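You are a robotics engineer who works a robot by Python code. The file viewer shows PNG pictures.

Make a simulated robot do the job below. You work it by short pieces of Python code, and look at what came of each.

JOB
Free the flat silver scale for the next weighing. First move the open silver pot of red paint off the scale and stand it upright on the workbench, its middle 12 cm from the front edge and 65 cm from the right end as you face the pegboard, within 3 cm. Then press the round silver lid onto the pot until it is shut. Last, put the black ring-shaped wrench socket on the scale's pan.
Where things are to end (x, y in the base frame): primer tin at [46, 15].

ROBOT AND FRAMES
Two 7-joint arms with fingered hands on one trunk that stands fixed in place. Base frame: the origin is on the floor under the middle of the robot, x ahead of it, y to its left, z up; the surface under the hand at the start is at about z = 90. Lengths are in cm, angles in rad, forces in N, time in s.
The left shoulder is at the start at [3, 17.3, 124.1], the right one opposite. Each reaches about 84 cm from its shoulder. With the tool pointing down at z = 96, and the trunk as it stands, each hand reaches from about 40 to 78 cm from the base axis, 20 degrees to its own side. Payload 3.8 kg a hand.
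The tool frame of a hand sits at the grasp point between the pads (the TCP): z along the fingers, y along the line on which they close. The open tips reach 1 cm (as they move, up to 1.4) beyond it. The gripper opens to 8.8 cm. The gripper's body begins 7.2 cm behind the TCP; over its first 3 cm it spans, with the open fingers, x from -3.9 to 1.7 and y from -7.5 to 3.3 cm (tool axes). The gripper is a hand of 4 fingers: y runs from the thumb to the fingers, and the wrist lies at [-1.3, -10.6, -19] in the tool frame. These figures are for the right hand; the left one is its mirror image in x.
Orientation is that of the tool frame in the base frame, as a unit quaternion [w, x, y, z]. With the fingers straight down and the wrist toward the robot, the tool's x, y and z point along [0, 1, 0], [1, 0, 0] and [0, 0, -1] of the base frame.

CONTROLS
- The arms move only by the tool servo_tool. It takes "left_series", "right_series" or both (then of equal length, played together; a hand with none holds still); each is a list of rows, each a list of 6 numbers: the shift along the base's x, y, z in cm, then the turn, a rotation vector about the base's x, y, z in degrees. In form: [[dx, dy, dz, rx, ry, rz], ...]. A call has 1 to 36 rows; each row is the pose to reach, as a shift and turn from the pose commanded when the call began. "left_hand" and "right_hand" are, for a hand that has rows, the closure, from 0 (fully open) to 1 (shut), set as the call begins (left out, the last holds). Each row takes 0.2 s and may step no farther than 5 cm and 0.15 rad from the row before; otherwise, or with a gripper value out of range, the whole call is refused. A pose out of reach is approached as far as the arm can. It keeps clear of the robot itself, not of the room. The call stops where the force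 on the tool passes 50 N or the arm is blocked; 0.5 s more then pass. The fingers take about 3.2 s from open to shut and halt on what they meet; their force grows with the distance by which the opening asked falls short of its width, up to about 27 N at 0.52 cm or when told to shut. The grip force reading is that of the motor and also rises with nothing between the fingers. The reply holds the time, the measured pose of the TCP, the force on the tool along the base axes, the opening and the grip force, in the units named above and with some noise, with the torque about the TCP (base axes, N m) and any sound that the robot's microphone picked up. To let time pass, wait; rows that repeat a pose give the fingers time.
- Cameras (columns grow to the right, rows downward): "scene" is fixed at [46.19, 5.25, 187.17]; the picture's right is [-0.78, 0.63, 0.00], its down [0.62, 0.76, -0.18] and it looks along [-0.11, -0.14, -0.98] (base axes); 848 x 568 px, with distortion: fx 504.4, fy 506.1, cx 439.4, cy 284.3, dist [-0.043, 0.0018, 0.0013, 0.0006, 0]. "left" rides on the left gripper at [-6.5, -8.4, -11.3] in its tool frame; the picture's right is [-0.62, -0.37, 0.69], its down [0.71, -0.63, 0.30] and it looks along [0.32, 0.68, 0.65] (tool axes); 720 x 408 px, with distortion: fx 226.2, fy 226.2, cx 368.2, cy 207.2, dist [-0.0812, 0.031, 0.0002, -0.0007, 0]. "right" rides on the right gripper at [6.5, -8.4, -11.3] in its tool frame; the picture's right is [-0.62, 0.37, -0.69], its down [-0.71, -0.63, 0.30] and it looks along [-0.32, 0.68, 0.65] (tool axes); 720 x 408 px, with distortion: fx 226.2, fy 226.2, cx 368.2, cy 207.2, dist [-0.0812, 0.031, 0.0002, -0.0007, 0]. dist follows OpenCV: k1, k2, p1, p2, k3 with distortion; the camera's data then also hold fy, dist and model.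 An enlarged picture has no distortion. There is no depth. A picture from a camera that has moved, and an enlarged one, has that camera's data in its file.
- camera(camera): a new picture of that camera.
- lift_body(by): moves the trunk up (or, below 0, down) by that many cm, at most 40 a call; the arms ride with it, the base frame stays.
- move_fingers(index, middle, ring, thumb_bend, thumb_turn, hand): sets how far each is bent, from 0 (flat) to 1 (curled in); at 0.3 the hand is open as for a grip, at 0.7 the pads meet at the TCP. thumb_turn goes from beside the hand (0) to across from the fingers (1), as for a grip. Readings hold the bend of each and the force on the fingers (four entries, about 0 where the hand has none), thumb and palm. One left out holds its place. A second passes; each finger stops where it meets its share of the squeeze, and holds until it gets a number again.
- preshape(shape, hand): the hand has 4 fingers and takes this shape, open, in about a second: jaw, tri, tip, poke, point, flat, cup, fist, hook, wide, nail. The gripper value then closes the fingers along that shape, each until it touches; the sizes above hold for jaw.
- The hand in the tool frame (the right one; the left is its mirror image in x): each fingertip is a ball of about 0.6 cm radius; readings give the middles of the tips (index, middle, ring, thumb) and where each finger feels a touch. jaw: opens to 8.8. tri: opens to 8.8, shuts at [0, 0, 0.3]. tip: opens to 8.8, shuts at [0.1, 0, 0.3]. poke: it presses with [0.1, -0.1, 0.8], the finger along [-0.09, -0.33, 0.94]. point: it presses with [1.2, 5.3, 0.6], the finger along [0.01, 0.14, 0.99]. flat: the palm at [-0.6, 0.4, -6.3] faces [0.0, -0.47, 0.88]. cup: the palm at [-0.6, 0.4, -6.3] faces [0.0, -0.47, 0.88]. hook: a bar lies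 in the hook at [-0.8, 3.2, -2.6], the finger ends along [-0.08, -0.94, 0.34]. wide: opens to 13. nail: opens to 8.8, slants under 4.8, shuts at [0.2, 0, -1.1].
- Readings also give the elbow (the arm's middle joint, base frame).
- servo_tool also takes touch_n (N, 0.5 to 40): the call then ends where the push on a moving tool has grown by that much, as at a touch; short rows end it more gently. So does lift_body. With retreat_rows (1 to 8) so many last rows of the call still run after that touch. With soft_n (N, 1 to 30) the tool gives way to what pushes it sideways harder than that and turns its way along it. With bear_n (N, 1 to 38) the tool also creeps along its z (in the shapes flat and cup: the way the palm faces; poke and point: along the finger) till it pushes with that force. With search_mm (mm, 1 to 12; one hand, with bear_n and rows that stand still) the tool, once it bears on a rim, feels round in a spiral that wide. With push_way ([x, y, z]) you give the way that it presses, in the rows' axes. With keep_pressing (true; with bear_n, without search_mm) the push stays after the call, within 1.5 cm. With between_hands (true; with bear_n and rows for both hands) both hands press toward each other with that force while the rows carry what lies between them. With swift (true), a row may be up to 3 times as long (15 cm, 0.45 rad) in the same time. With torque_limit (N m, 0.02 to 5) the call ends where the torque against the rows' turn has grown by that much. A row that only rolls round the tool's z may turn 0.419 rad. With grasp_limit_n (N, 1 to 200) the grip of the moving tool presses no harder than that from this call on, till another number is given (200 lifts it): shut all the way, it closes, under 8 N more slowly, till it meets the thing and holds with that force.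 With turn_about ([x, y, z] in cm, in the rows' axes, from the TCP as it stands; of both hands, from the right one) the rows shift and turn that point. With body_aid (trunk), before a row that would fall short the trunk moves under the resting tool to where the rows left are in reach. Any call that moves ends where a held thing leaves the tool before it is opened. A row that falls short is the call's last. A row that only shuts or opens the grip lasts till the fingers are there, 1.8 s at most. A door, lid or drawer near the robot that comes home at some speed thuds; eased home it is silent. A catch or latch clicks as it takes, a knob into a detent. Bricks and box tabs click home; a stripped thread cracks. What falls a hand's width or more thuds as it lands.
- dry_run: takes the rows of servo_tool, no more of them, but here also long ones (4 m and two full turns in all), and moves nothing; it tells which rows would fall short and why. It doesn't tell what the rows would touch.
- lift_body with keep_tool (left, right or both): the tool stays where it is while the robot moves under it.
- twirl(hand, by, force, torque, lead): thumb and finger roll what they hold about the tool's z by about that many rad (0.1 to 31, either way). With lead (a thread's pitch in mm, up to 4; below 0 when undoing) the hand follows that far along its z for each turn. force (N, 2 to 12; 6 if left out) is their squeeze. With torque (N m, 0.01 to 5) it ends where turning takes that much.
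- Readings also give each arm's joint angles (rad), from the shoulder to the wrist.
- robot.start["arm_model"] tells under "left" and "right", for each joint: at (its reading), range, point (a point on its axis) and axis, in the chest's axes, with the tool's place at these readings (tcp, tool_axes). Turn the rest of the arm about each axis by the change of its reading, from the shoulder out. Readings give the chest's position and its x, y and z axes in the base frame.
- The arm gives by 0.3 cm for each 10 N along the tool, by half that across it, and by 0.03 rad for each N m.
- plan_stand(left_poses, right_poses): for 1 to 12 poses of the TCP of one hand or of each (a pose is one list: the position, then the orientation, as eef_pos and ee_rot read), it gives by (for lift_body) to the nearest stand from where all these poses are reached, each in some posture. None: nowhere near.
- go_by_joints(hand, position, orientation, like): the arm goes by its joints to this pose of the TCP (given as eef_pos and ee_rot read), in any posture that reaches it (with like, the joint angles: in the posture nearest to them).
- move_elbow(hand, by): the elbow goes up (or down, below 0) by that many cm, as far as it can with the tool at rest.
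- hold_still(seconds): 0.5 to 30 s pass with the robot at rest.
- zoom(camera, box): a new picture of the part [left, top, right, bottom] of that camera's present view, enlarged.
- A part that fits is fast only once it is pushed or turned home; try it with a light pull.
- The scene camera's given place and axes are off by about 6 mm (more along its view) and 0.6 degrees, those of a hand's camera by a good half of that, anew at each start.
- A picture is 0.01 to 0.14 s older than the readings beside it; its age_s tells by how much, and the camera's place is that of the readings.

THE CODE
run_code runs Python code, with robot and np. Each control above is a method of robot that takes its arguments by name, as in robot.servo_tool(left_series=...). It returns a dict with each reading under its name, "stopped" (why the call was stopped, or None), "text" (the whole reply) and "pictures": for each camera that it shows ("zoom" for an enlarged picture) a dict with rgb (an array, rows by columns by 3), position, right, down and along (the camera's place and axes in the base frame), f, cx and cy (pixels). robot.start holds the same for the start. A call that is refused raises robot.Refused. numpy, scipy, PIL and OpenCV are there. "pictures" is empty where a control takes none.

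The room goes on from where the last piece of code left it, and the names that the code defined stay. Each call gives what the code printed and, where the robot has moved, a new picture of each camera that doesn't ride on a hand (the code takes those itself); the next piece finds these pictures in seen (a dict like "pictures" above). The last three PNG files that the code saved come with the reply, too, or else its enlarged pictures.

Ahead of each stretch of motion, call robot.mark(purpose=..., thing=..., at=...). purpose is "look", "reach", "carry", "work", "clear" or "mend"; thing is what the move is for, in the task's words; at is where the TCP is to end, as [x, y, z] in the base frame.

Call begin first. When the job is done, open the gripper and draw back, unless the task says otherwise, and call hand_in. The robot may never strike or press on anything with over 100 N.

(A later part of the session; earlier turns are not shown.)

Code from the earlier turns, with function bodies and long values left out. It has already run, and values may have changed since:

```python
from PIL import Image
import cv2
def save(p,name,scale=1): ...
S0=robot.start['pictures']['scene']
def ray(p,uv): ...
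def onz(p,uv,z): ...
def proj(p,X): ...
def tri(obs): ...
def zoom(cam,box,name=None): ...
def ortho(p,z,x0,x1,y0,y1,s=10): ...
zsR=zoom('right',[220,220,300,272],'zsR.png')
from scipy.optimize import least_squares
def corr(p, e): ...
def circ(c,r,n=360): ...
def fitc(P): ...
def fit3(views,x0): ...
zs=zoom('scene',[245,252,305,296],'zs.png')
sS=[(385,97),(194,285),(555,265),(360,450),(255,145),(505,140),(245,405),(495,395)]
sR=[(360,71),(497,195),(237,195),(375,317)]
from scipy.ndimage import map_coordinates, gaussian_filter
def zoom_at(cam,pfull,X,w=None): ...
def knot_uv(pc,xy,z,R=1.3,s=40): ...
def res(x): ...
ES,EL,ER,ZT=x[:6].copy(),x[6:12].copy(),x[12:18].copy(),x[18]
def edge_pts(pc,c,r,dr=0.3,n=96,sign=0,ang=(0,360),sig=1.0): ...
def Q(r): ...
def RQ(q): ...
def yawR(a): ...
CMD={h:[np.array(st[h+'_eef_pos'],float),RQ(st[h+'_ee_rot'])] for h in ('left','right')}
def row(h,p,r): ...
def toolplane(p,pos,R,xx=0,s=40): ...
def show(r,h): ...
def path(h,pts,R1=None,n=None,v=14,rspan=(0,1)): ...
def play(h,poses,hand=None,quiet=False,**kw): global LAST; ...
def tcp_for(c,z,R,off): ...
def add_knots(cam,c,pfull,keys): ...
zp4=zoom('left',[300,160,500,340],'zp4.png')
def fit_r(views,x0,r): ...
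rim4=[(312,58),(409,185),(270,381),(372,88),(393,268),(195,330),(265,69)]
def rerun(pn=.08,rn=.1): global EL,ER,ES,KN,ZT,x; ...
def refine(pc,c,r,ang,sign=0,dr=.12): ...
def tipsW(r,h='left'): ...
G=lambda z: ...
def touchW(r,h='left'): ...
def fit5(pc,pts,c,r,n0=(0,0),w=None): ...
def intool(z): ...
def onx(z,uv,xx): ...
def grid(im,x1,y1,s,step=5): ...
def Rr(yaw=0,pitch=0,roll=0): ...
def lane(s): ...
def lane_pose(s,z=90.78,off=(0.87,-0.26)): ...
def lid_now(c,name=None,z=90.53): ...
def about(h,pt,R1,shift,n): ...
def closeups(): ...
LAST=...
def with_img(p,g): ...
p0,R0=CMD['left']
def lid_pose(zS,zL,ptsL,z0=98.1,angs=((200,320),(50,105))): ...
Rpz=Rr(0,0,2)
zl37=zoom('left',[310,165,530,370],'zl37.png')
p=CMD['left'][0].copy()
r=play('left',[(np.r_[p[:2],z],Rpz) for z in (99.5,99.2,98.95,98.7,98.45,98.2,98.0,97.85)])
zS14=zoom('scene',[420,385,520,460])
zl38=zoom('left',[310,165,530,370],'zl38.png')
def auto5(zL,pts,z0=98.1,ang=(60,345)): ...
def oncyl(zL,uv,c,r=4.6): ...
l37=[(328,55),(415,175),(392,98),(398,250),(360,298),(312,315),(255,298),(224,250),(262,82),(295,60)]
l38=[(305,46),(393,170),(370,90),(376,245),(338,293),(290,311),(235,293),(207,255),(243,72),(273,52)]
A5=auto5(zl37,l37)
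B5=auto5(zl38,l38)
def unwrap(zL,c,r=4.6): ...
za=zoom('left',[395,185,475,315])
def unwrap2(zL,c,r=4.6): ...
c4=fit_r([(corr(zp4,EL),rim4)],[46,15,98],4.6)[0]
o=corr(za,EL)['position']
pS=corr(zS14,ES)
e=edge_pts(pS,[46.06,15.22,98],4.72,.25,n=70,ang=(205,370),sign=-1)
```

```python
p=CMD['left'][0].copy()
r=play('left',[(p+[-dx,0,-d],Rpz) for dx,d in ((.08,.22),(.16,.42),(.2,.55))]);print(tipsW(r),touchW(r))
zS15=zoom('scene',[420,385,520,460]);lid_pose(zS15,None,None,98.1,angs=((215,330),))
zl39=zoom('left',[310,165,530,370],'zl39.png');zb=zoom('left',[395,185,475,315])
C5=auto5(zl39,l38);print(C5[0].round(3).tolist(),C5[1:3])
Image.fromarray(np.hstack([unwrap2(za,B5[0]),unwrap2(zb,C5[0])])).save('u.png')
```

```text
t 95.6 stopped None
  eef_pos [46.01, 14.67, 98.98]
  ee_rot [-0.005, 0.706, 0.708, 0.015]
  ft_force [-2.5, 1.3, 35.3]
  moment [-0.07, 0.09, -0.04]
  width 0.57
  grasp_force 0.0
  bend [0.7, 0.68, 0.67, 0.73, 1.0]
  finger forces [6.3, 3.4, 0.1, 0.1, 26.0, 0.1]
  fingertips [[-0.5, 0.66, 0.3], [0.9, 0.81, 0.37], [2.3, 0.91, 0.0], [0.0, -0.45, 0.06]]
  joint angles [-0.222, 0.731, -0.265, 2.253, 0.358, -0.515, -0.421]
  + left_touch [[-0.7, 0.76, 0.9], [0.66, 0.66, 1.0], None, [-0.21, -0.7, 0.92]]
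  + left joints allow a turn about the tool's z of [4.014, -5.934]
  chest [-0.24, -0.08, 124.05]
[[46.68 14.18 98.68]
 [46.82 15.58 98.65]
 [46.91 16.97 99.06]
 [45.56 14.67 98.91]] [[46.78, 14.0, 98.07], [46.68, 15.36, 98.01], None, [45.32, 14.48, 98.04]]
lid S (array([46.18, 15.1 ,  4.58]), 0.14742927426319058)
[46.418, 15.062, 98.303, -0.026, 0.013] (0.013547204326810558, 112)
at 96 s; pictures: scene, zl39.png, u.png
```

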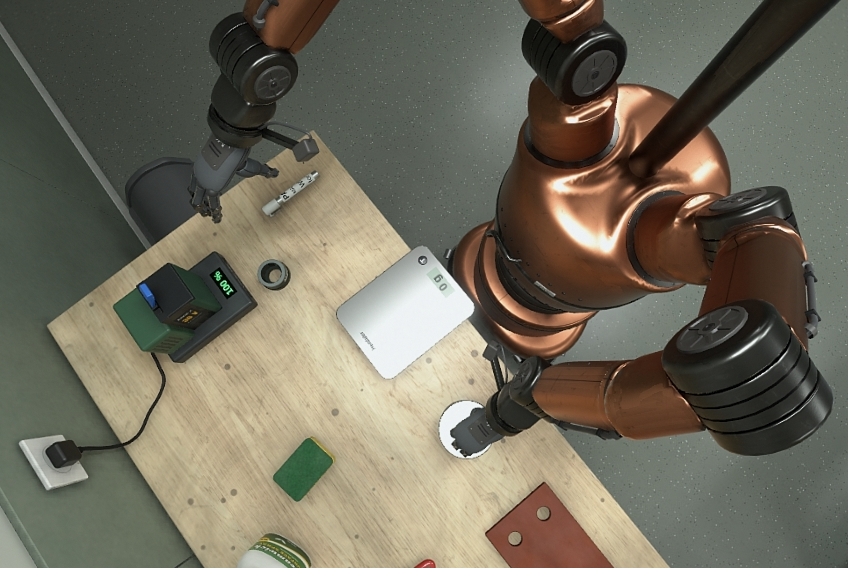

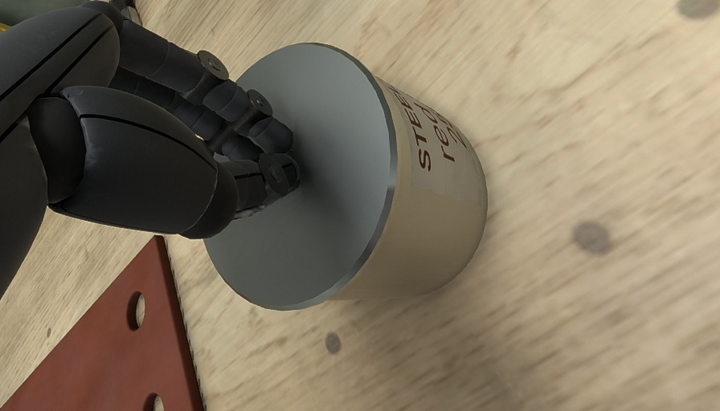

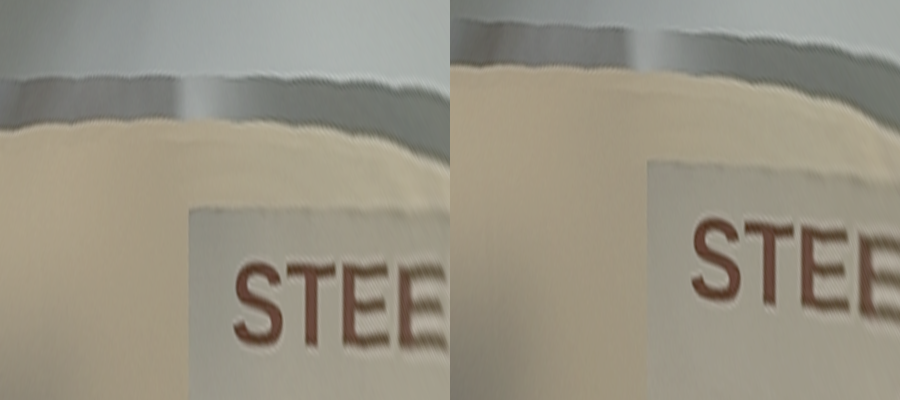

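```python
p=CMD['left'][0].copy()
robot.mark(purpose='clear',thing='round silver lid',at=[45.9,14.8,103.0])
r=play('left',[(p+[0,0,d],Rpz) for d in (.4,.9,1.4,2.1,3.4,5.2)]);print(tipsW(r),touchW(r))
zS16=zoom('scene',[415,385,520,465],'zS16.png');lid_pose(zS16,None,None,98.05,angs=((215,330),))
zl40=zoom('left',[310,165,530,370],'zl40.png')
zs2=zoom('scene',[200,215,340,325],'zs2.png')
print('sock top',fit3([(corr(zs,ES),sS),(corr(zsR,ER),sR)],[57,-29,94,2.5]))
print('sock bot',fitc([onz(corr(zs,ES),uv,ZT) for uv in [(630,310),(435,503),(575,440),(595,200),(380,497)]]))
print('charger',[onz(corr(R0,ER),np.array(uv)/2,z) for uv,z in (((537,428),92.5),((645,505),92.5),((632,516),90.1))])
```

```text
t 97.3 stopped None
  eef_pos [45.81, 14.83, 102.53]
  ee_rot [-0.011, 0.706, 0.708, 0.011]
  ft_force [0.0, -0.1, -0.3]
  moment [-0.02, 0.03, -0.01]
  width 0.75
  grasp_force 0.0
  bend [0.67, 0.67, 0.67, 0.67, 1.0]
  finger forces [0.1, 0.0, 0.0, 0.0, 0.1, 0.0]
  fingertips [[-0.49, 0.93, 0.27], [0.84, 0.93, 0.24], [2.3, 0.91, 0.0], [-0.08, -1.13, 0.34]]
  joint angles [-0.333, 0.62, -0.346, 2.283, 0.454, -0.408, -0.492]
  + left joints allow a turn about the tool's z of [4.014, -5.934]
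  chest [-0.05, 0.01, 124.04]
[[ 46.74  14.35 102.24]
 [ 46.74  15.68 102.32]
 [ 46.71  17.13 102.6 ]
 [ 44.68  14.76 102.19]] []
lid S (array([46.25, 15.22,  4.69]), 0.11955775112834223)
sock top (array([ 57.26, -29.48,  93.2 ,   2.62]), 0.02318634953646193)
sock bot (array([ 57.3 , -29.5 ,   2.85]), 0.001711033907648317)
Traceback (most recent call last):
  File "code69", line 10, in <module>
    print('charger',[onz(corr(R0,ER),np.array(uv)/2,z) for uv,z in (((537,428),92.5),((645,505),92.5),((632,516),90.1))])
                         ~~~~^^^^^^^
  File "code5", line 19, in corr
    q=dict(p);A=np.stack([p['right'],p['down'],p['along']],1)
TypeError: Single rotation is not subscriptable.
at 97 s; pictures: scene, zS16.png, zl40.png, zs2.png
```

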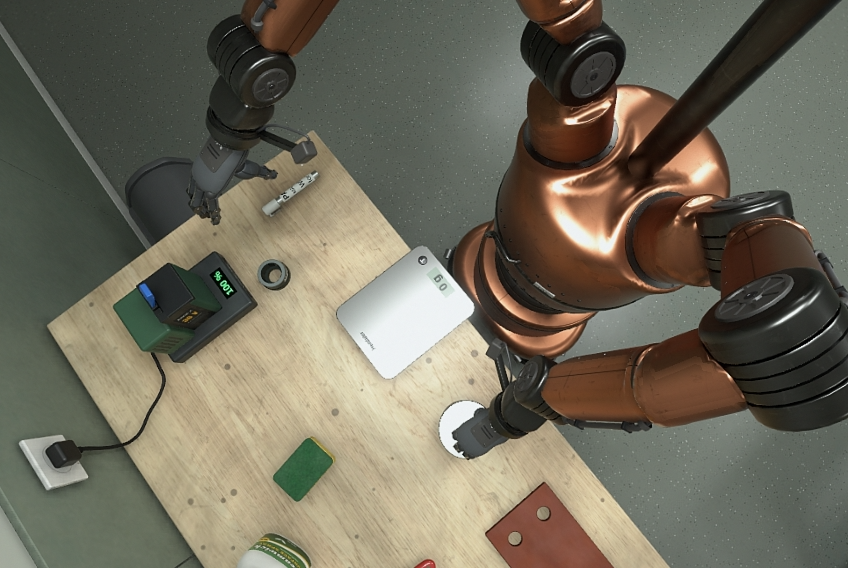

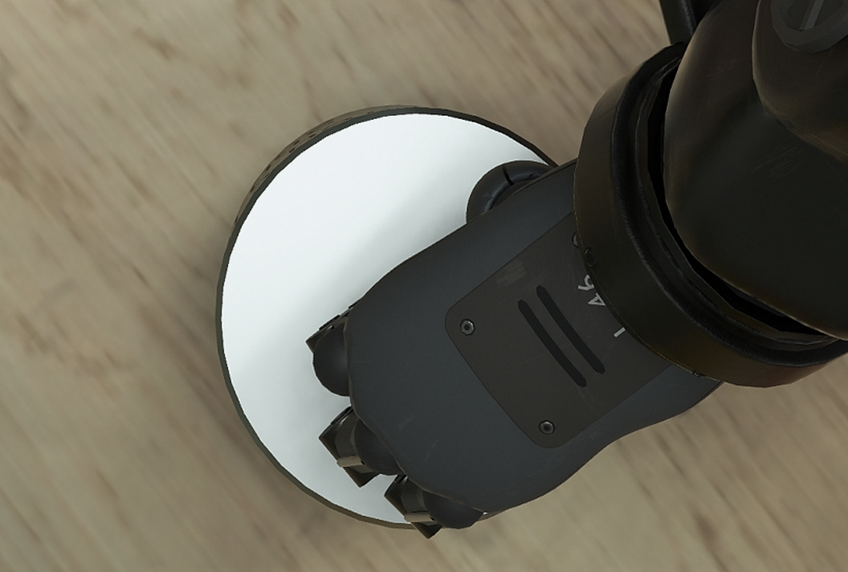

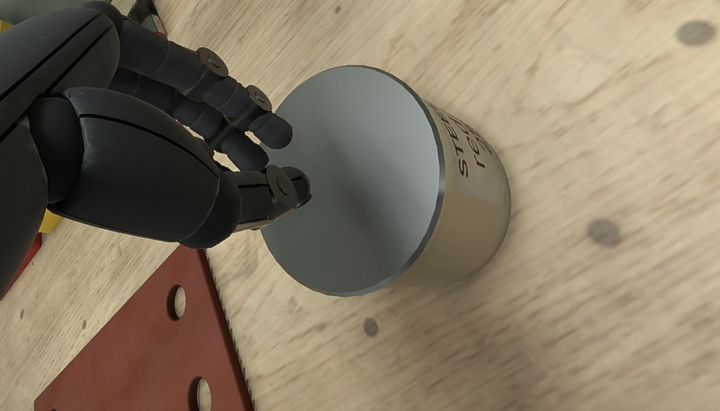

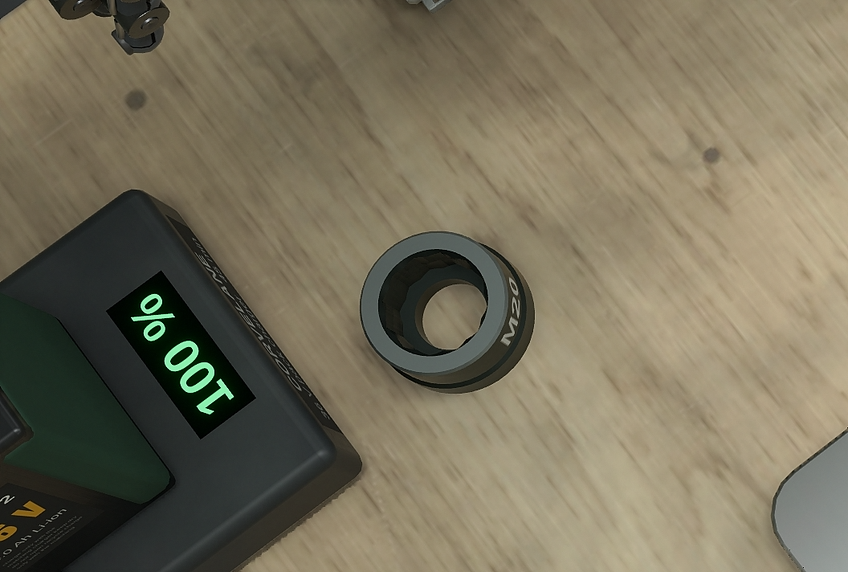

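```python
pc=corr(zs2,ES);print('charger foot',onz(pc,(363,466),90.05),'top corner',onz(pc,(335,452),93.5))
CMD['right']=[np.array(LAST['right_eef_pos'],float),RQ(LAST['right_ee_rot'])]
SOCK=np.array([57.28,-29.5]);Rs=yawR(15)
gs=tcp_for(SOCK,92.05,Rs,(-0.2,0))
pr=path('right',[gs+[-1,0,16],gs+[0,0,4.2]],Rs,n=12)
pl=path('left',[[47,16,109],[53,24,113]],yawR(0),n=12)
print(robot.dry_run(left_series=[row('left',*a) for a in pl],right_series=[row('right',*a) for a in pr])['text'])
robot.mark(purpose='reach',thing='black ring-shaped wrench socket',at=[float(a) for a in gs])
r=robot.servo_tool(left_series=[row('left',*a) for a in pl],right_series=[row('right',*a) for a in pr],left_hand=0.3,right_hand=0.2);LAST=r
CMD['left']=list(pl[-1]);CMD['right']=list(pr[-1]);show(r,'right');print(tipsW(r,'right'))
R2=robot.camera(camera='right')['pictures']['right'];save(R2,'R2.png',2)
zr1=zoom('right',[250,200,380,300],'zr1.png')
zS17=zoom('scene',[415,385,520,465],'zS17.png')
```

```text
charger foot [ 63.31 -27.18  90.05] top corner [ 63.17 -27.06  93.5 ]
every row is in reach
left fingertips at the last pose, as now bent (base frame): [[53.9, 23.6, 112.8], [53.9, 25.0, 112.8], [53.9, 26.4, 113.1], [51.9, 24.1, 112.8]]
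right fingertips at the last pose, as now bent (base frame): [[61.9, -27.6, 96.0], [62.4, -28.9, 95.9], [62.7, -30.3, 96.2], [52.5, -30.7, 96.1]]
t 100.0 stopped None
  eef_pos [57.4, -29.47, 96.18]
  ee_rot [0.0, 0.61, 0.792, -0.002]
  ft_force [-0.4, -1.0, -0.1]
  moment [0.01, 0.01, -0.02]
  width 7.1
  grasp_force 0.1
  bend [0.38, 0.38, 0.38, 0.38, 0.98]
  finger forces [0.1, 0.1, 0.1, 0.0, 0.0, 0.1]
  fingertips [[0.49, 4.09, 0.33], [-0.9, 4.12, 0.23], [-2.36, 4.13, 0.08], [-0.03, -4.16, 0.39]]
  joint angles [0.52, 0.869, 0.195, 1.616, -0.487, 0.044, -0.332]
  + left joints allow a turn about the tool's z of [2.618, -2.793]
  + right joints allow a turn about the tool's z of [2.618, -1.396]
  chest [-0.04, 0.01, 124.04]
[[ 61.23 -27.95  95.84]
 [ 61.61 -29.29  95.94]
 [ 62.   -30.7   96.09]
 [ 53.38 -30.56  95.8 ]]
at 100 s; pictures: scene, R2.png, zr1.png, zS17.png
```

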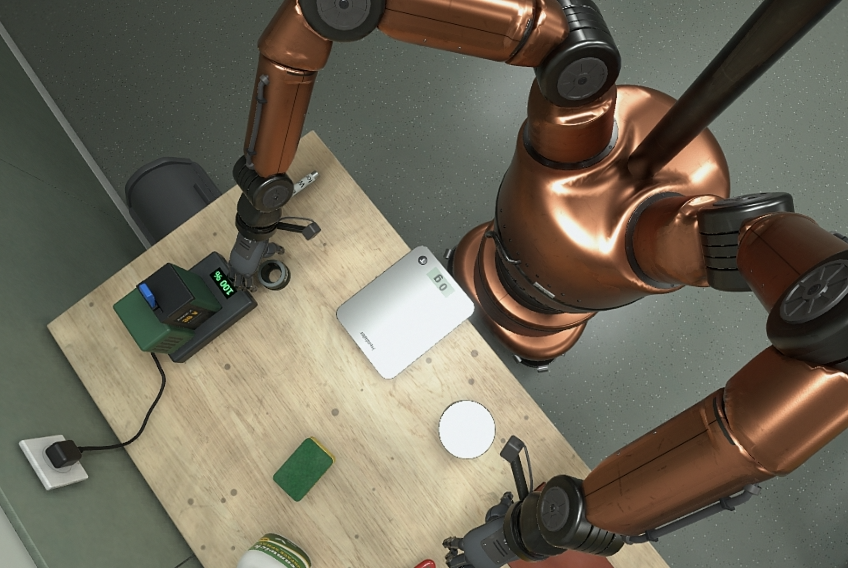

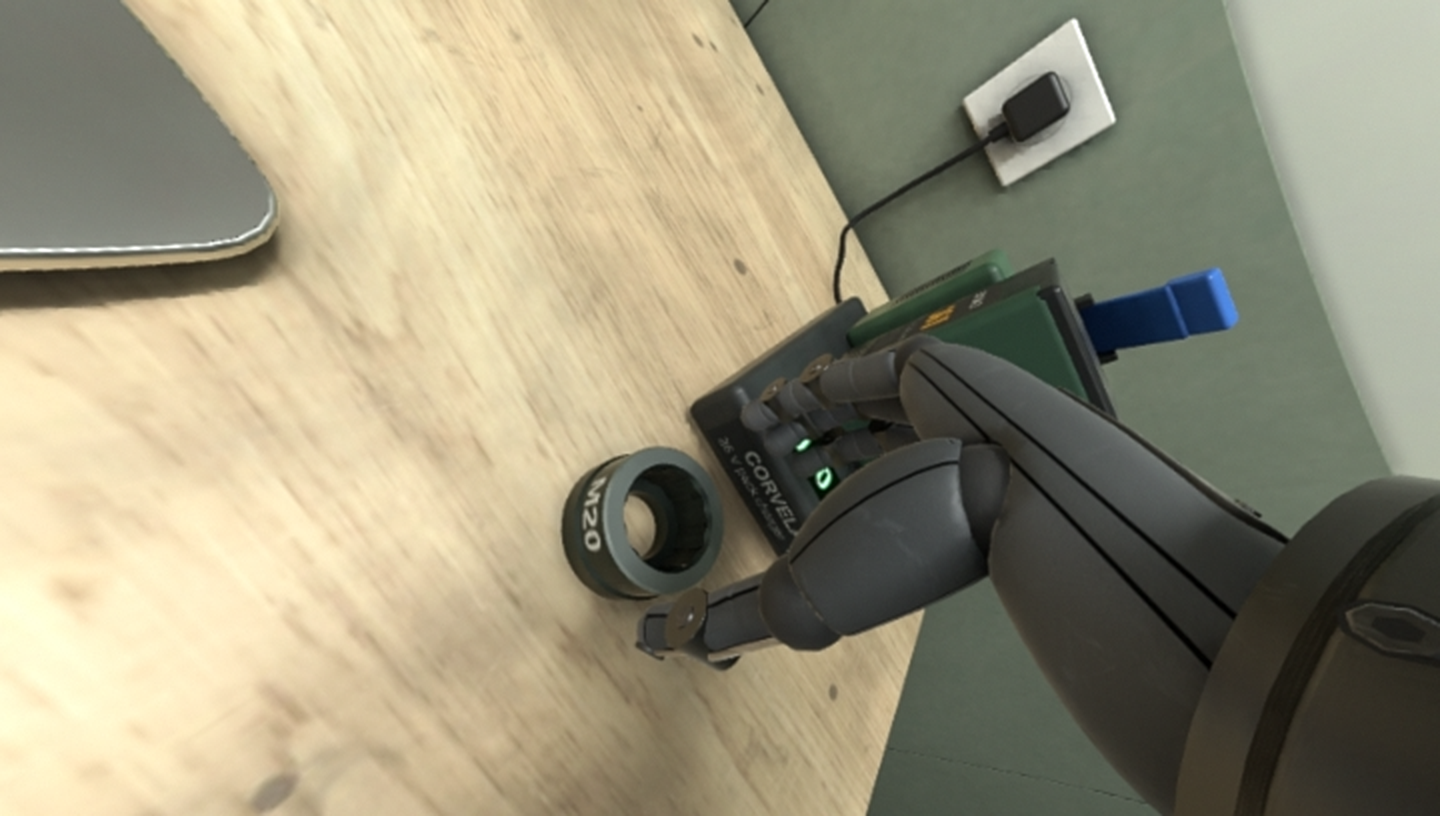

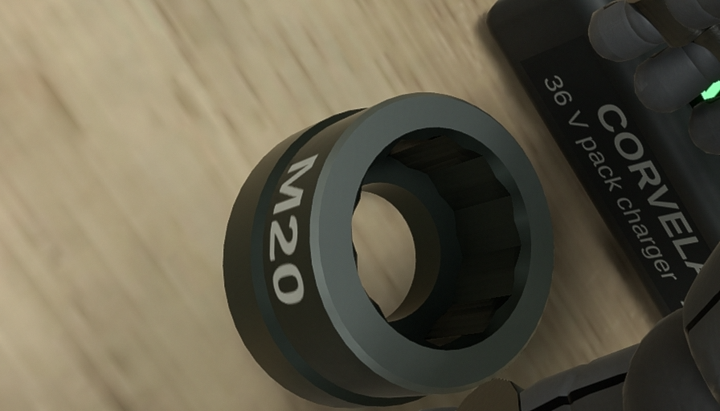

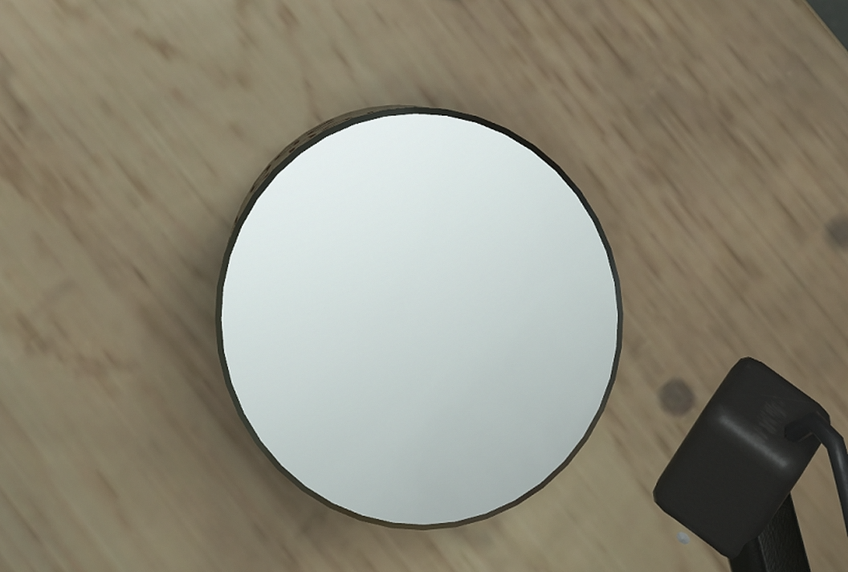

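```python
pc=corr(zr1,ER);sR2=[(425,95),(552,235),(320,225),(432,388),(355,130),(520,140),(345,330),(520,345)]
f=fit_r([(pc,sR2)],[57,-29.5,93.2],2.62);print(f,fitc([onz(pc,u,93.2) for u in sR2]))
pS=corr(zS17,ES);e=edge_pts(pS,[46.5,15.2,98.05],4.72,.5,n=90,sign=-1);print('lid',fitc([onz(pS,u,98.05) for u in e]))
if np.linalg.norm(f[0][:2]-SOCK)<0.5:
    gs2=gs+[-0.25,-0.05,0.1]
    r=play('right',path('right',[gs2+[0,0,2],gs2],n=5),hand=0.24);print(tipsW(r,'right'))
    if np.max(r['right_finger forces'])<2:
        r=play('right',[(gs2+[.1,0,0],Rs)],hand=1,grasp_limit_n=18);print(tipsW(r,'right'),touchW(r,'right'))
zr2=zoom('right',[270,180,450,340],'zr2.png')
```

```text
(array([ 57.27, -29.64,  93.03]), 0.046341028731642746) (array([ 57.16, -29.58,   2.59]), 0.0448553354325533)
lid (array([46.6 , 15.23,  4.71]), 0.005129393819874775)
t 101.5 stopped None
  eef_pos [57.15, -29.56, 92.09]
  ee_rot [0.0, 0.61, 0.792, -0.002]
  ft_force [0.7, 0.4, 0.0]
  moment [0.01, -0.01, -0.04]
  width 6.67
  grasp_force 0.0
  bend [0.4, 0.4, 0.39, 0.4, 0.99]
  finger forces [0.1, 0.1, 0.0, 0.0, 0.1, 0.1]
  fingertips [[0.51, 3.97, 0.26], [-0.89, 3.89, 0.24], [-2.29, 3.98, -0.02], [0.05, -4.03, 0.17]]
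  joint angles [0.536, 0.962, 0.175, 1.58, -0.503, -0.016, -0.347]
  + right joints allow a turn about the tool's z of [2.618, -1.396]
  chest [-0.04, 0.01, 124.04]
[[ 60.86 -28.05  91.82]
 [ 61.14 -29.43  91.84]
 [ 61.58 -30.76  92.1 ]
 [ 53.24 -30.54  91.93]]
t 103.0 stopped None
  eef_pos [57.1, -29.42, 92.15]
  ee_rot [0.0, 0.61, 0.792, -0.002]
  ft_force [-0.3, 1.1, -0.9]
  moment [-0.03, 0.04, -0.03]
  width 4.68
  grasp_force 18.7
  bend [0.46, 0.47, 0.52, 0.5, 1.0]
  finger forces [9.6, 5.8, 0.0, 0.1, 15.8, 0.1]
  fingertips [[0.48, 3.18, 0.32], [-0.98, 3.12, 0.19], [-2.31, 2.6, -0.02], [0.03, -3.05, 0.38]]
  joint angles [0.532, 0.965, 0.175, 1.576, -0.501, -0.016, -0.346]
  + right_touch [[0.35, 2.9, 0.35], [-0.86, 2.71, 0.32], None, [-0.04, -2.62, 0.35]]
  + right joints allow a turn about the tool's z of [2.618, -1.396]
  chest [-0.04, 0.01, 124.04]
[[ 60.05 -28.15  91.82]
 [ 60.37 -29.57  91.95]
 [ 60.2  -30.99  92.17]
 [ 54.14 -30.17  91.78]] [[59.81, -28.34, 91.79], [59.94, -29.56, 91.82], None, [54.58, -30.13, 91.81]]
at 103 s; pictures: scene, zr2.png
```

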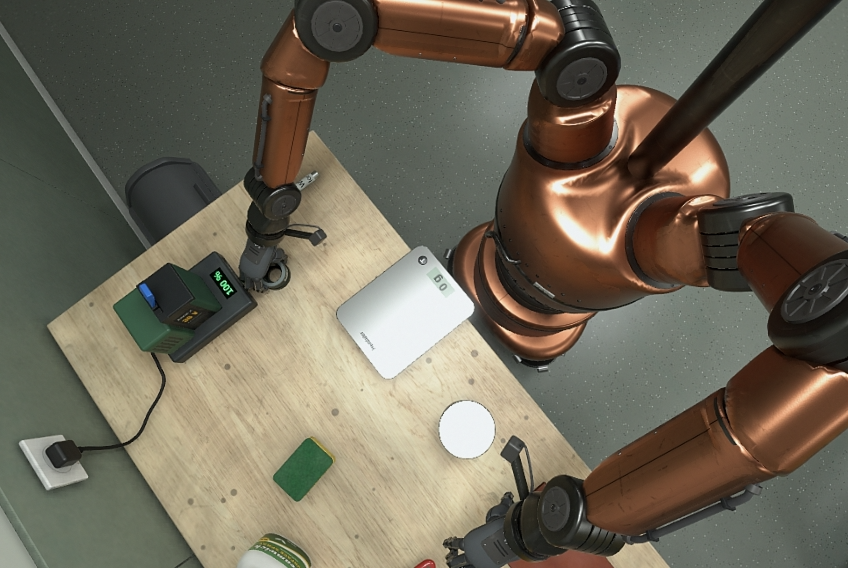

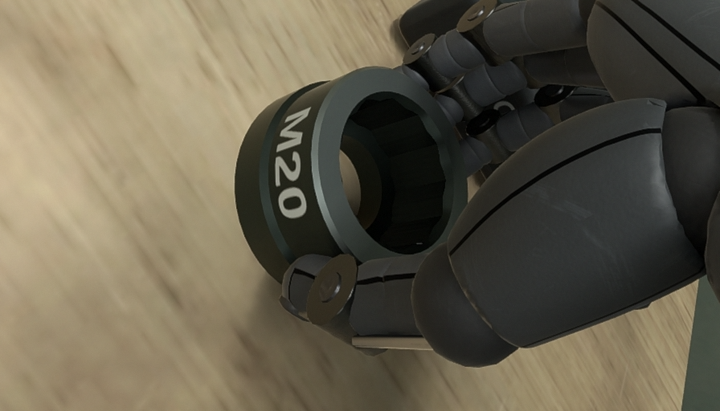

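```python
Rs2=yawR(22);ts=tcp_for([43.8,-8.1],94.0,Rs2,(-0.1,0))
p=CMD['right'][0].copy()
ps=path('right',[p+[0,0,4],p+[-3,4.5,6],ts+[2,-3,4],ts+[0,0,2.8],ts+[0,0,.9]],Rs2,n=15,rspan=(.1,.9))
dr=robot.dry_run(right_series=[row('right',*a) for a in ps])['text'];print(dr)
robot.mark(purpose='carry',thing='black ring-shaped wrench socket',at=[float(a) for a in ts])
if dr.startswith('every'):
    r=play('right',ps)
    if not r['stopped']:
        p=CMD['right'][0].copy()
        r=play('right',[(p+[0,0,-d],Rs2) for d in (.3,.55,.75,.9,1.05,1.2,1.35,1.5)],touch_n=3.5)
zr3=zoom('right',[0,130,450,400],'zr3.png')
zS18=zoom('scene',[320,230,490,390],'zS18.png')
```

```text
every row is in reach
right fingertips at the last pose, as now bent (base frame): [[46.6, -6.4, 94.6], [47.1, -7.8, 94.6], [47.1, -9.2, 94.9], [41.1, -9.2, 94.6]]
t 106.3 stopped None
  eef_pos [43.84, -8.04, 94.9]
  ee_rot [-0.001, 0.559, 0.829, 0.0]
  ft_force [0.1, -0.3, -2.4]
  moment [-0.02, 0.0, -0.01]
  width 4.66
  grasp_force 17.5
  bend [0.46, 0.47, 0.53, 0.5, 1.0]
  finger forces [9.7, 6.0, 0.0, 0.1, 15.6, 0.1]
  fingertips [[0.48, 3.18, 0.32], [-0.98, 3.12, 0.19], [-2.26, 2.51, 0.03], [0.03, -3.05, 0.38]]
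  joint angles [-0.197, 0.864, -0.201, 2.244, -0.054, -0.545, -0.321]
  + right_touch [[0.43, 2.85, 0.29], [-0.92, 2.7, 0.35], None, [-0.07, -2.63, 0.31]]
  + right joints allow a turn about the tool's z of [6.109, -3.84]
  chest [-0.02, 0.01, 124.04]
t 108.2 stopped stopped in row 7 (right hand): the force on the tool changed by as much as was asked; the commanded pose now lies on the row's line, as far along as the tool got
  eef_pos [43.94, -8.08, 93.97]
  ee_rot [-0.001, 0.559, 0.829, 0.0]
  ft_force [-0.3, -0.9, -1.2]
  moment [0.02, 0.06, 0.0]
  width 4.66
  grasp_force 18.0
  bend [0.47, 0.47, 0.53, 0.5, 1.0]
  finger forces [9.7, 6.0, 0.0, 0.0, 16.3, 0.0]
  fingertips [[0.48, 3.18, 0.32], [-0.98, 3.12, 0.19], [-2.26, 2.51, 0.03], [0.03, -3.05, 0.38]]
  joint angles [-0.187, 0.897, -0.199, 2.231, -0.061, -0.562, -0.319]
  + right_touch [[0.42, 2.91, 0.24], [-0.94, 2.73, 0.32], None, [-0.1, -2.59, 0.28]]
  + right joints allow a turn about the tool's z of [6.109, -3.84]
  + stopped in row 7 (right hand) the force on the tool changed by as much as was asked; the commanded pose now lies on the row's line, as far along as the tool got
  chest [-0.05, 0.01, 124.04]
at 108 s; pictures: scene, zr3.png, zS18.png
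```

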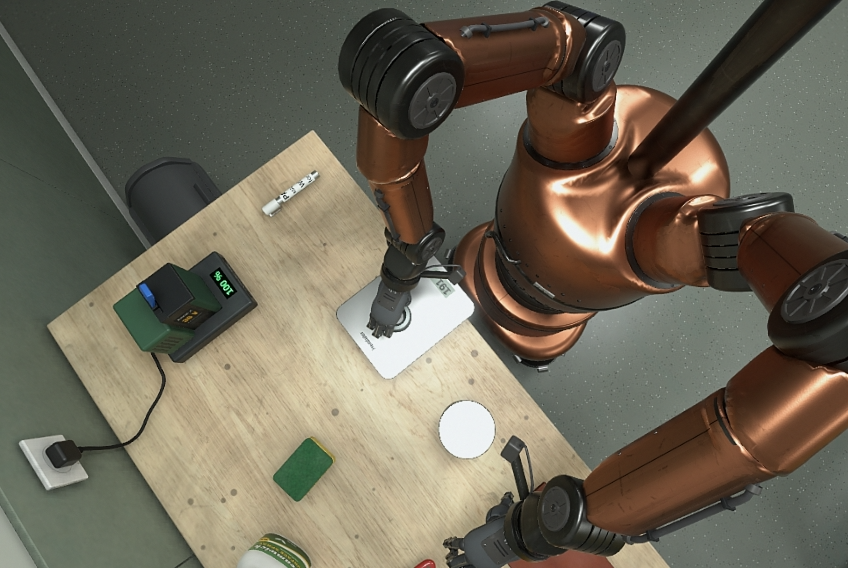

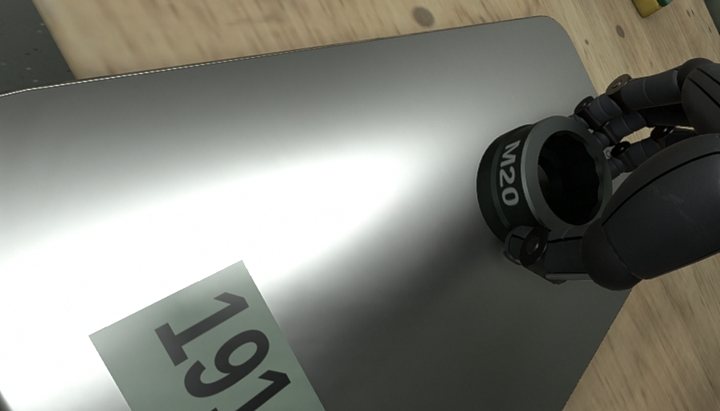

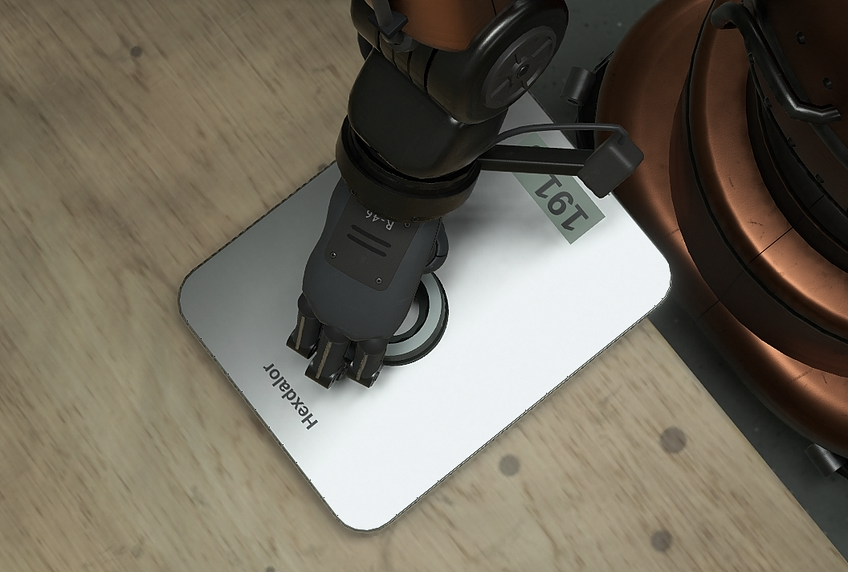

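```python
p=CMD['right'][0].copy()
robot.mark(purpose='clear',thing='black ring-shaped wrench socket',at=[49.0,-22.0,112.0])
r=play('right',[(p,Rs2)]*2,hand=0.18,grasp_limit_n=200)
if np.max(r['right_finger forces'])<1:
    r=play('right',path('right',[p+[0,0,8],[49,-22,112]],yawR(5),n=10,rspan=(.25,1)),hand=0.0)
zS19=zoom('scene',[320,230,540,470],'zS19.png')
S9=robot.camera(camera='scene')['pictures']['scene']
Image.fromarray(np.hstack([S0['rgb'],S9['rgb']])).save('cmp.png')
pS=corr(zS19,ES);e=edge_pts(pS,[46.6,15.2,98.05],4.72,.5,n=90,sign=-1);print('lid',fitc([onz(pS,u,98.05) for u in e]))
L9=robot.camera(camera='left')['pictures']['left'];save(L9,'L9.png',2)
```

```text
t 109.4 stopped None
  eef_pos [43.96, -8.08, 94.0]
  ee_rot [-0.001, 0.559, 0.829, 0.0]
  ft_force [0.6, -0.3, 0.4]
  moment [-0.01, -0.02, -0.04]
  width 7.35
  grasp_force 0.1
  bend [0.37, 0.37, 0.37, 0.36, 0.98]
  finger forces [0.0, 0.0, 0.1, 0.1, 0.1, 0.0]
  fingertips [[0.45, 4.17, 0.4], [-1.0, 4.24, 0.3], [-2.29, 4.16, 0.03], [-0.02, -4.36, 0.24]]
  joint angles [-0.185, 0.895, -0.197, 2.232, -0.061, -0.564, -0.319]
  + left_mean force [-0.3, -0.24, -0.09]
  + right_mean force [0.12, 0.12, -0.25]
  + right joints allow a turn about the tool's z of [6.109, -3.84]
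  chest [-0.04, 0.01, 124.04]
t 111.9 stopped None
  eef_pos [49.0, -22.05, 111.9]
  ee_rot [0.002, 0.675, 0.738, 0.001]
  ft_force [-0.4, -0.3, -0.5]
  moment [0.01, -0.02, -0.01]
  width 8.78
  grasp_force 0.0
  bend [0.3, 0.3, 0.3, 0.3, 0.97]
  finger forces [0.1, 0.0, 0.1, 0.0, 0.0, 0.1]
  fingertips [[0.49, 4.87, 0.19], [-0.93, 4.92, 0.34], [-2.28, 5.01, -0.05], [-0.02, -4.99, 0.1]]
  joint angles [-0.293, 0.368, -0.478, 2.112, 0.03, 0.019, -0.335]
  + right joints allow a turn about the tool's z of [3.665, -3.491]
  chest [-0.06, 0.02, 124.04]
lid (array([46.61, 15.23,  4.71]), 0.0051596281101871306)
at 112 s; pictures: scene, zS19.png, cmp.png, L9.png
```

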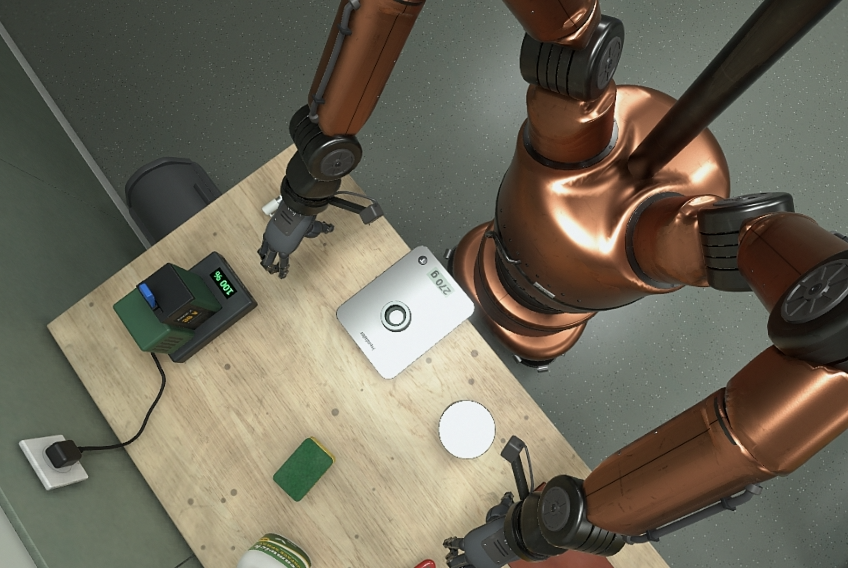

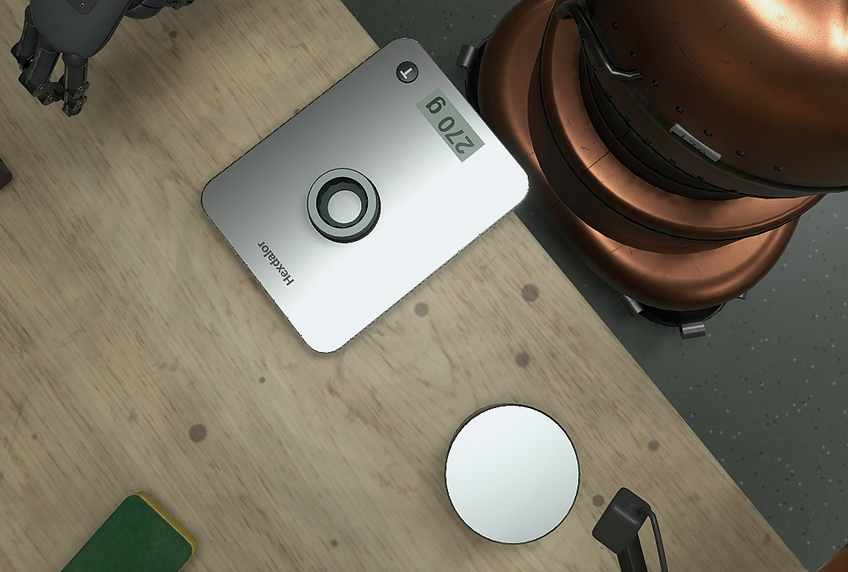

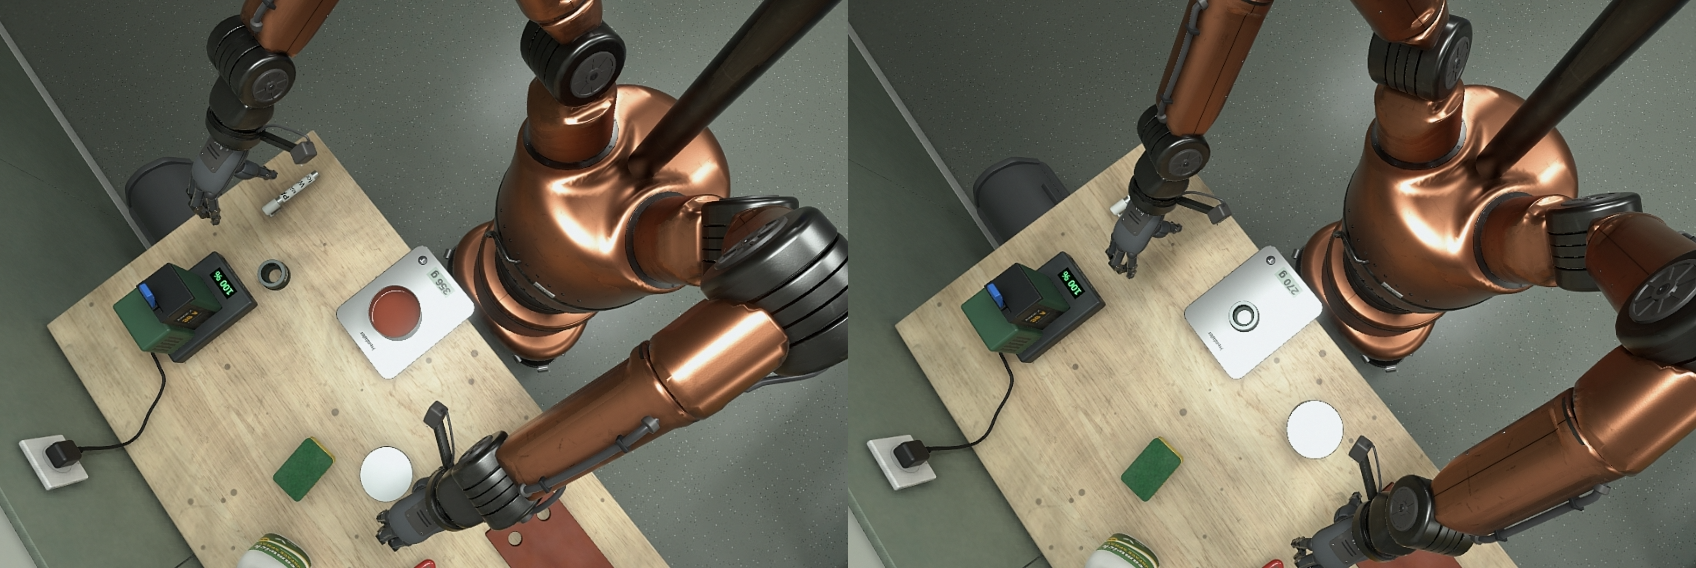

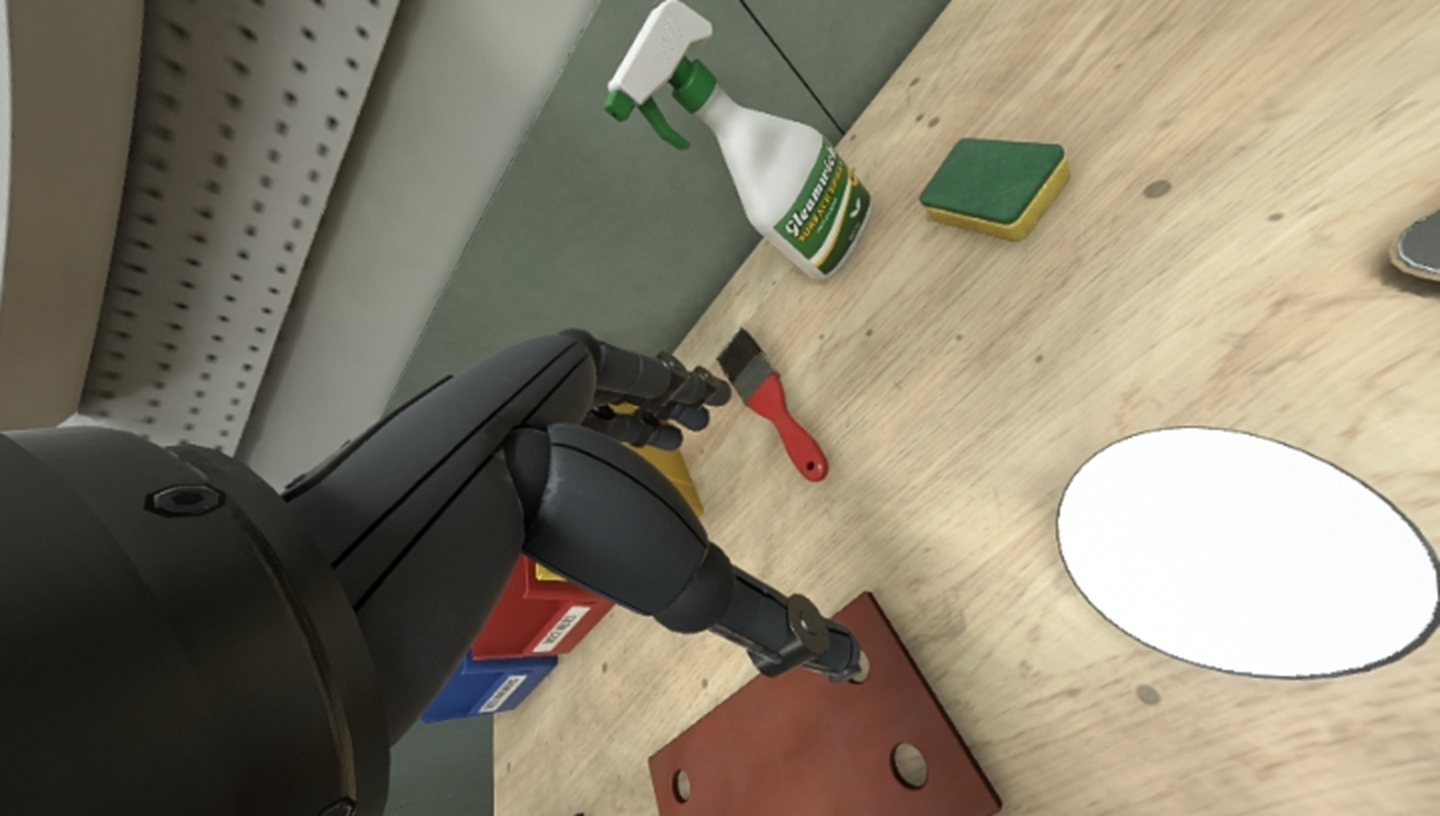

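```python
l40=[(352,67),(439,185),(415,105),(422,245),(385,283),(342,292),(290,275),(262,235),(285,97),(320,72)]
D5=auto5(zl40,l40);print('lid',D5[0].round(3).tolist())
def botfit(z,pts):
    P=np.array([onz(corr(z,EL),u,90.07) for u in pts]);return least_squares(lambda x:np.linalg.norm(P[:,:2]-x,axis=1)-4.6,[46.3,15.2]).x
print('foot after',botfit(zl40,[(511,205),(500,243),(470,274),(430,288),(503,168)]),'foot before',botfit(zl37,[(505,210),(494,250),(462,287),(420,303),(497,170)]))
pS=corr(zS17,ES);P=np.array([onz(pS,u,90.07) for u in [(390,105),(330,120),(280,152),(250,190)]]);print('foot scene',least_squares(lambda x:np.linalg.norm(P[:,:2]-x,axis=1)-4.6,[46.3,15.2]).x)
R9=robot.camera(camera='right')['pictures']['right'];print(proj(corr(R9,ER),[46.6,15.2,96]))
im=G(zl40).copy();pL=corr(zl40,EL)
for zz,rad,col in ((D5[0][2],4.715,(0,255,0)),(D5[0][2]-7.95,4.6,(255,0,0))):
    for uv in proj(pL,circ([*D5[0][:2],zz],rad,90)): cv2.circle(im,(int(uv[0]),int(uv[1])),1,col,-1)
Image.fromarray(im).resize((1440,822)).save('ov.png')
Image.fromarray(np.hstack([unwrap2(zl37,A5[0]),unwrap2(za,B5[0]),unwrap2(zl40,D5[0])])).save('u.png')
```

```text
lid [46.524, 15.17, 98.387, 0.022, 0.031]
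foot after [46.71 15.29] foot before [46.13 15.16]
foot scene [46.58 15.22]
[[-1220.54  -703.51]]
at 112 s; pictures: ov.png, u.png
```

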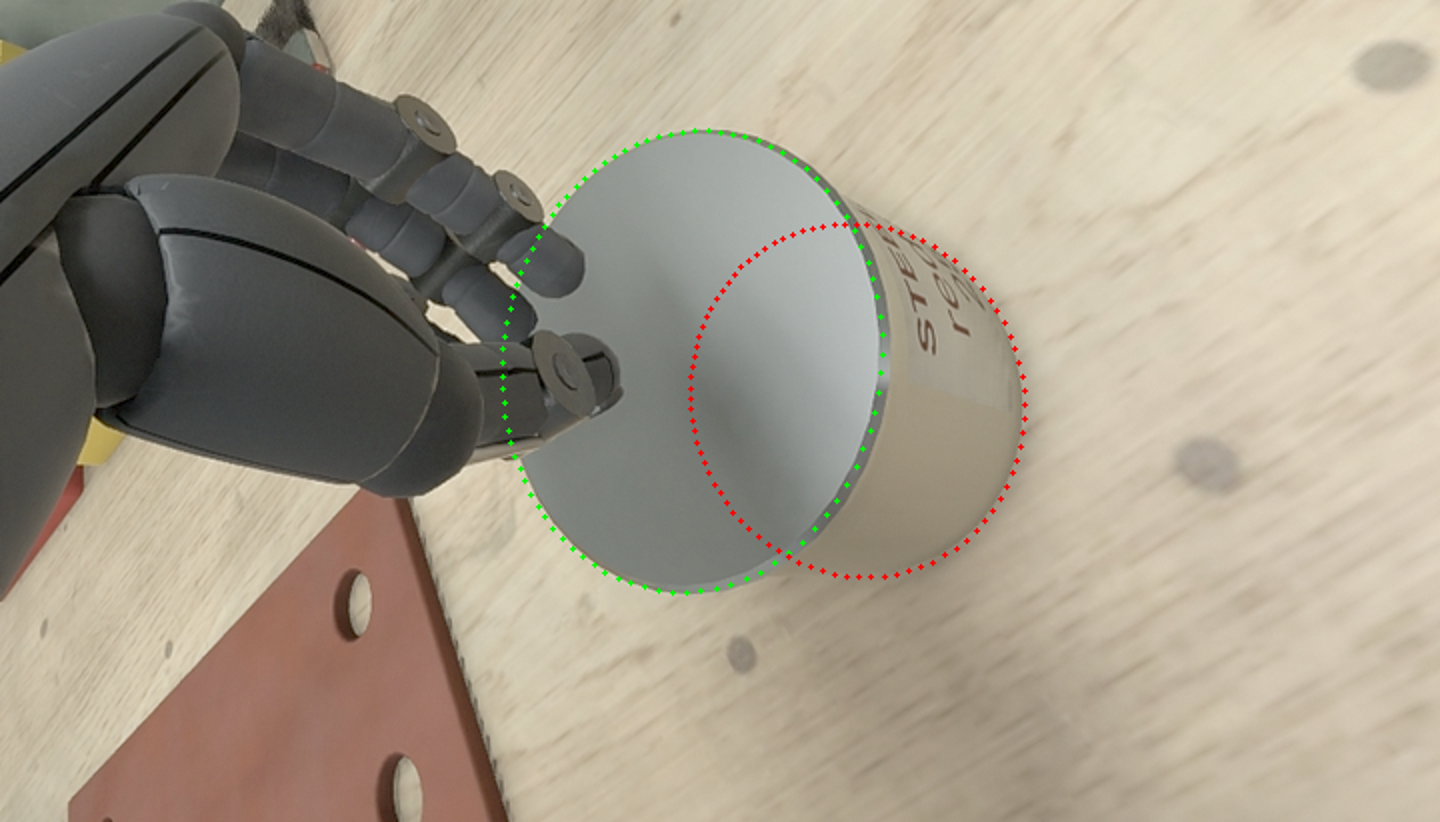

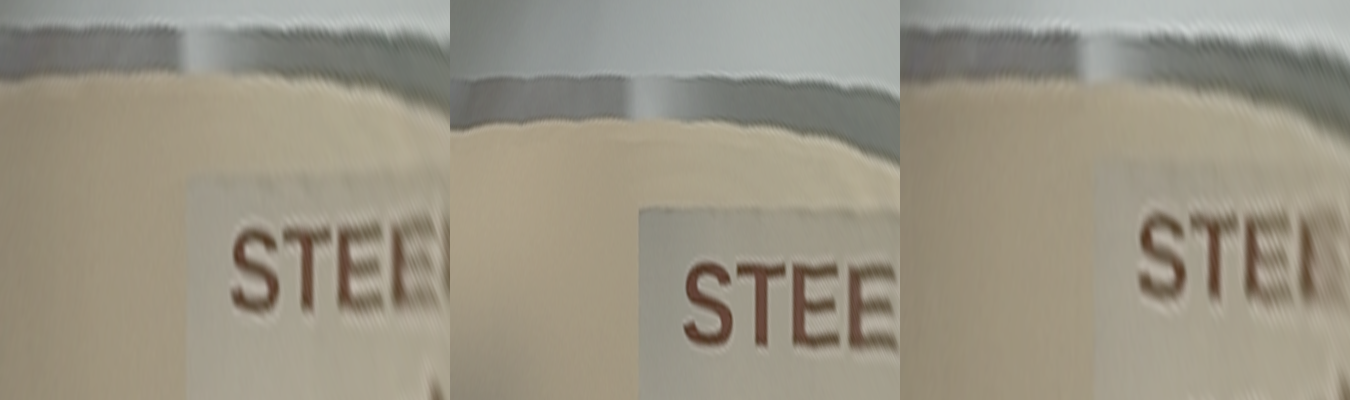

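Request:
hand_in()

```text
Handed in.
```

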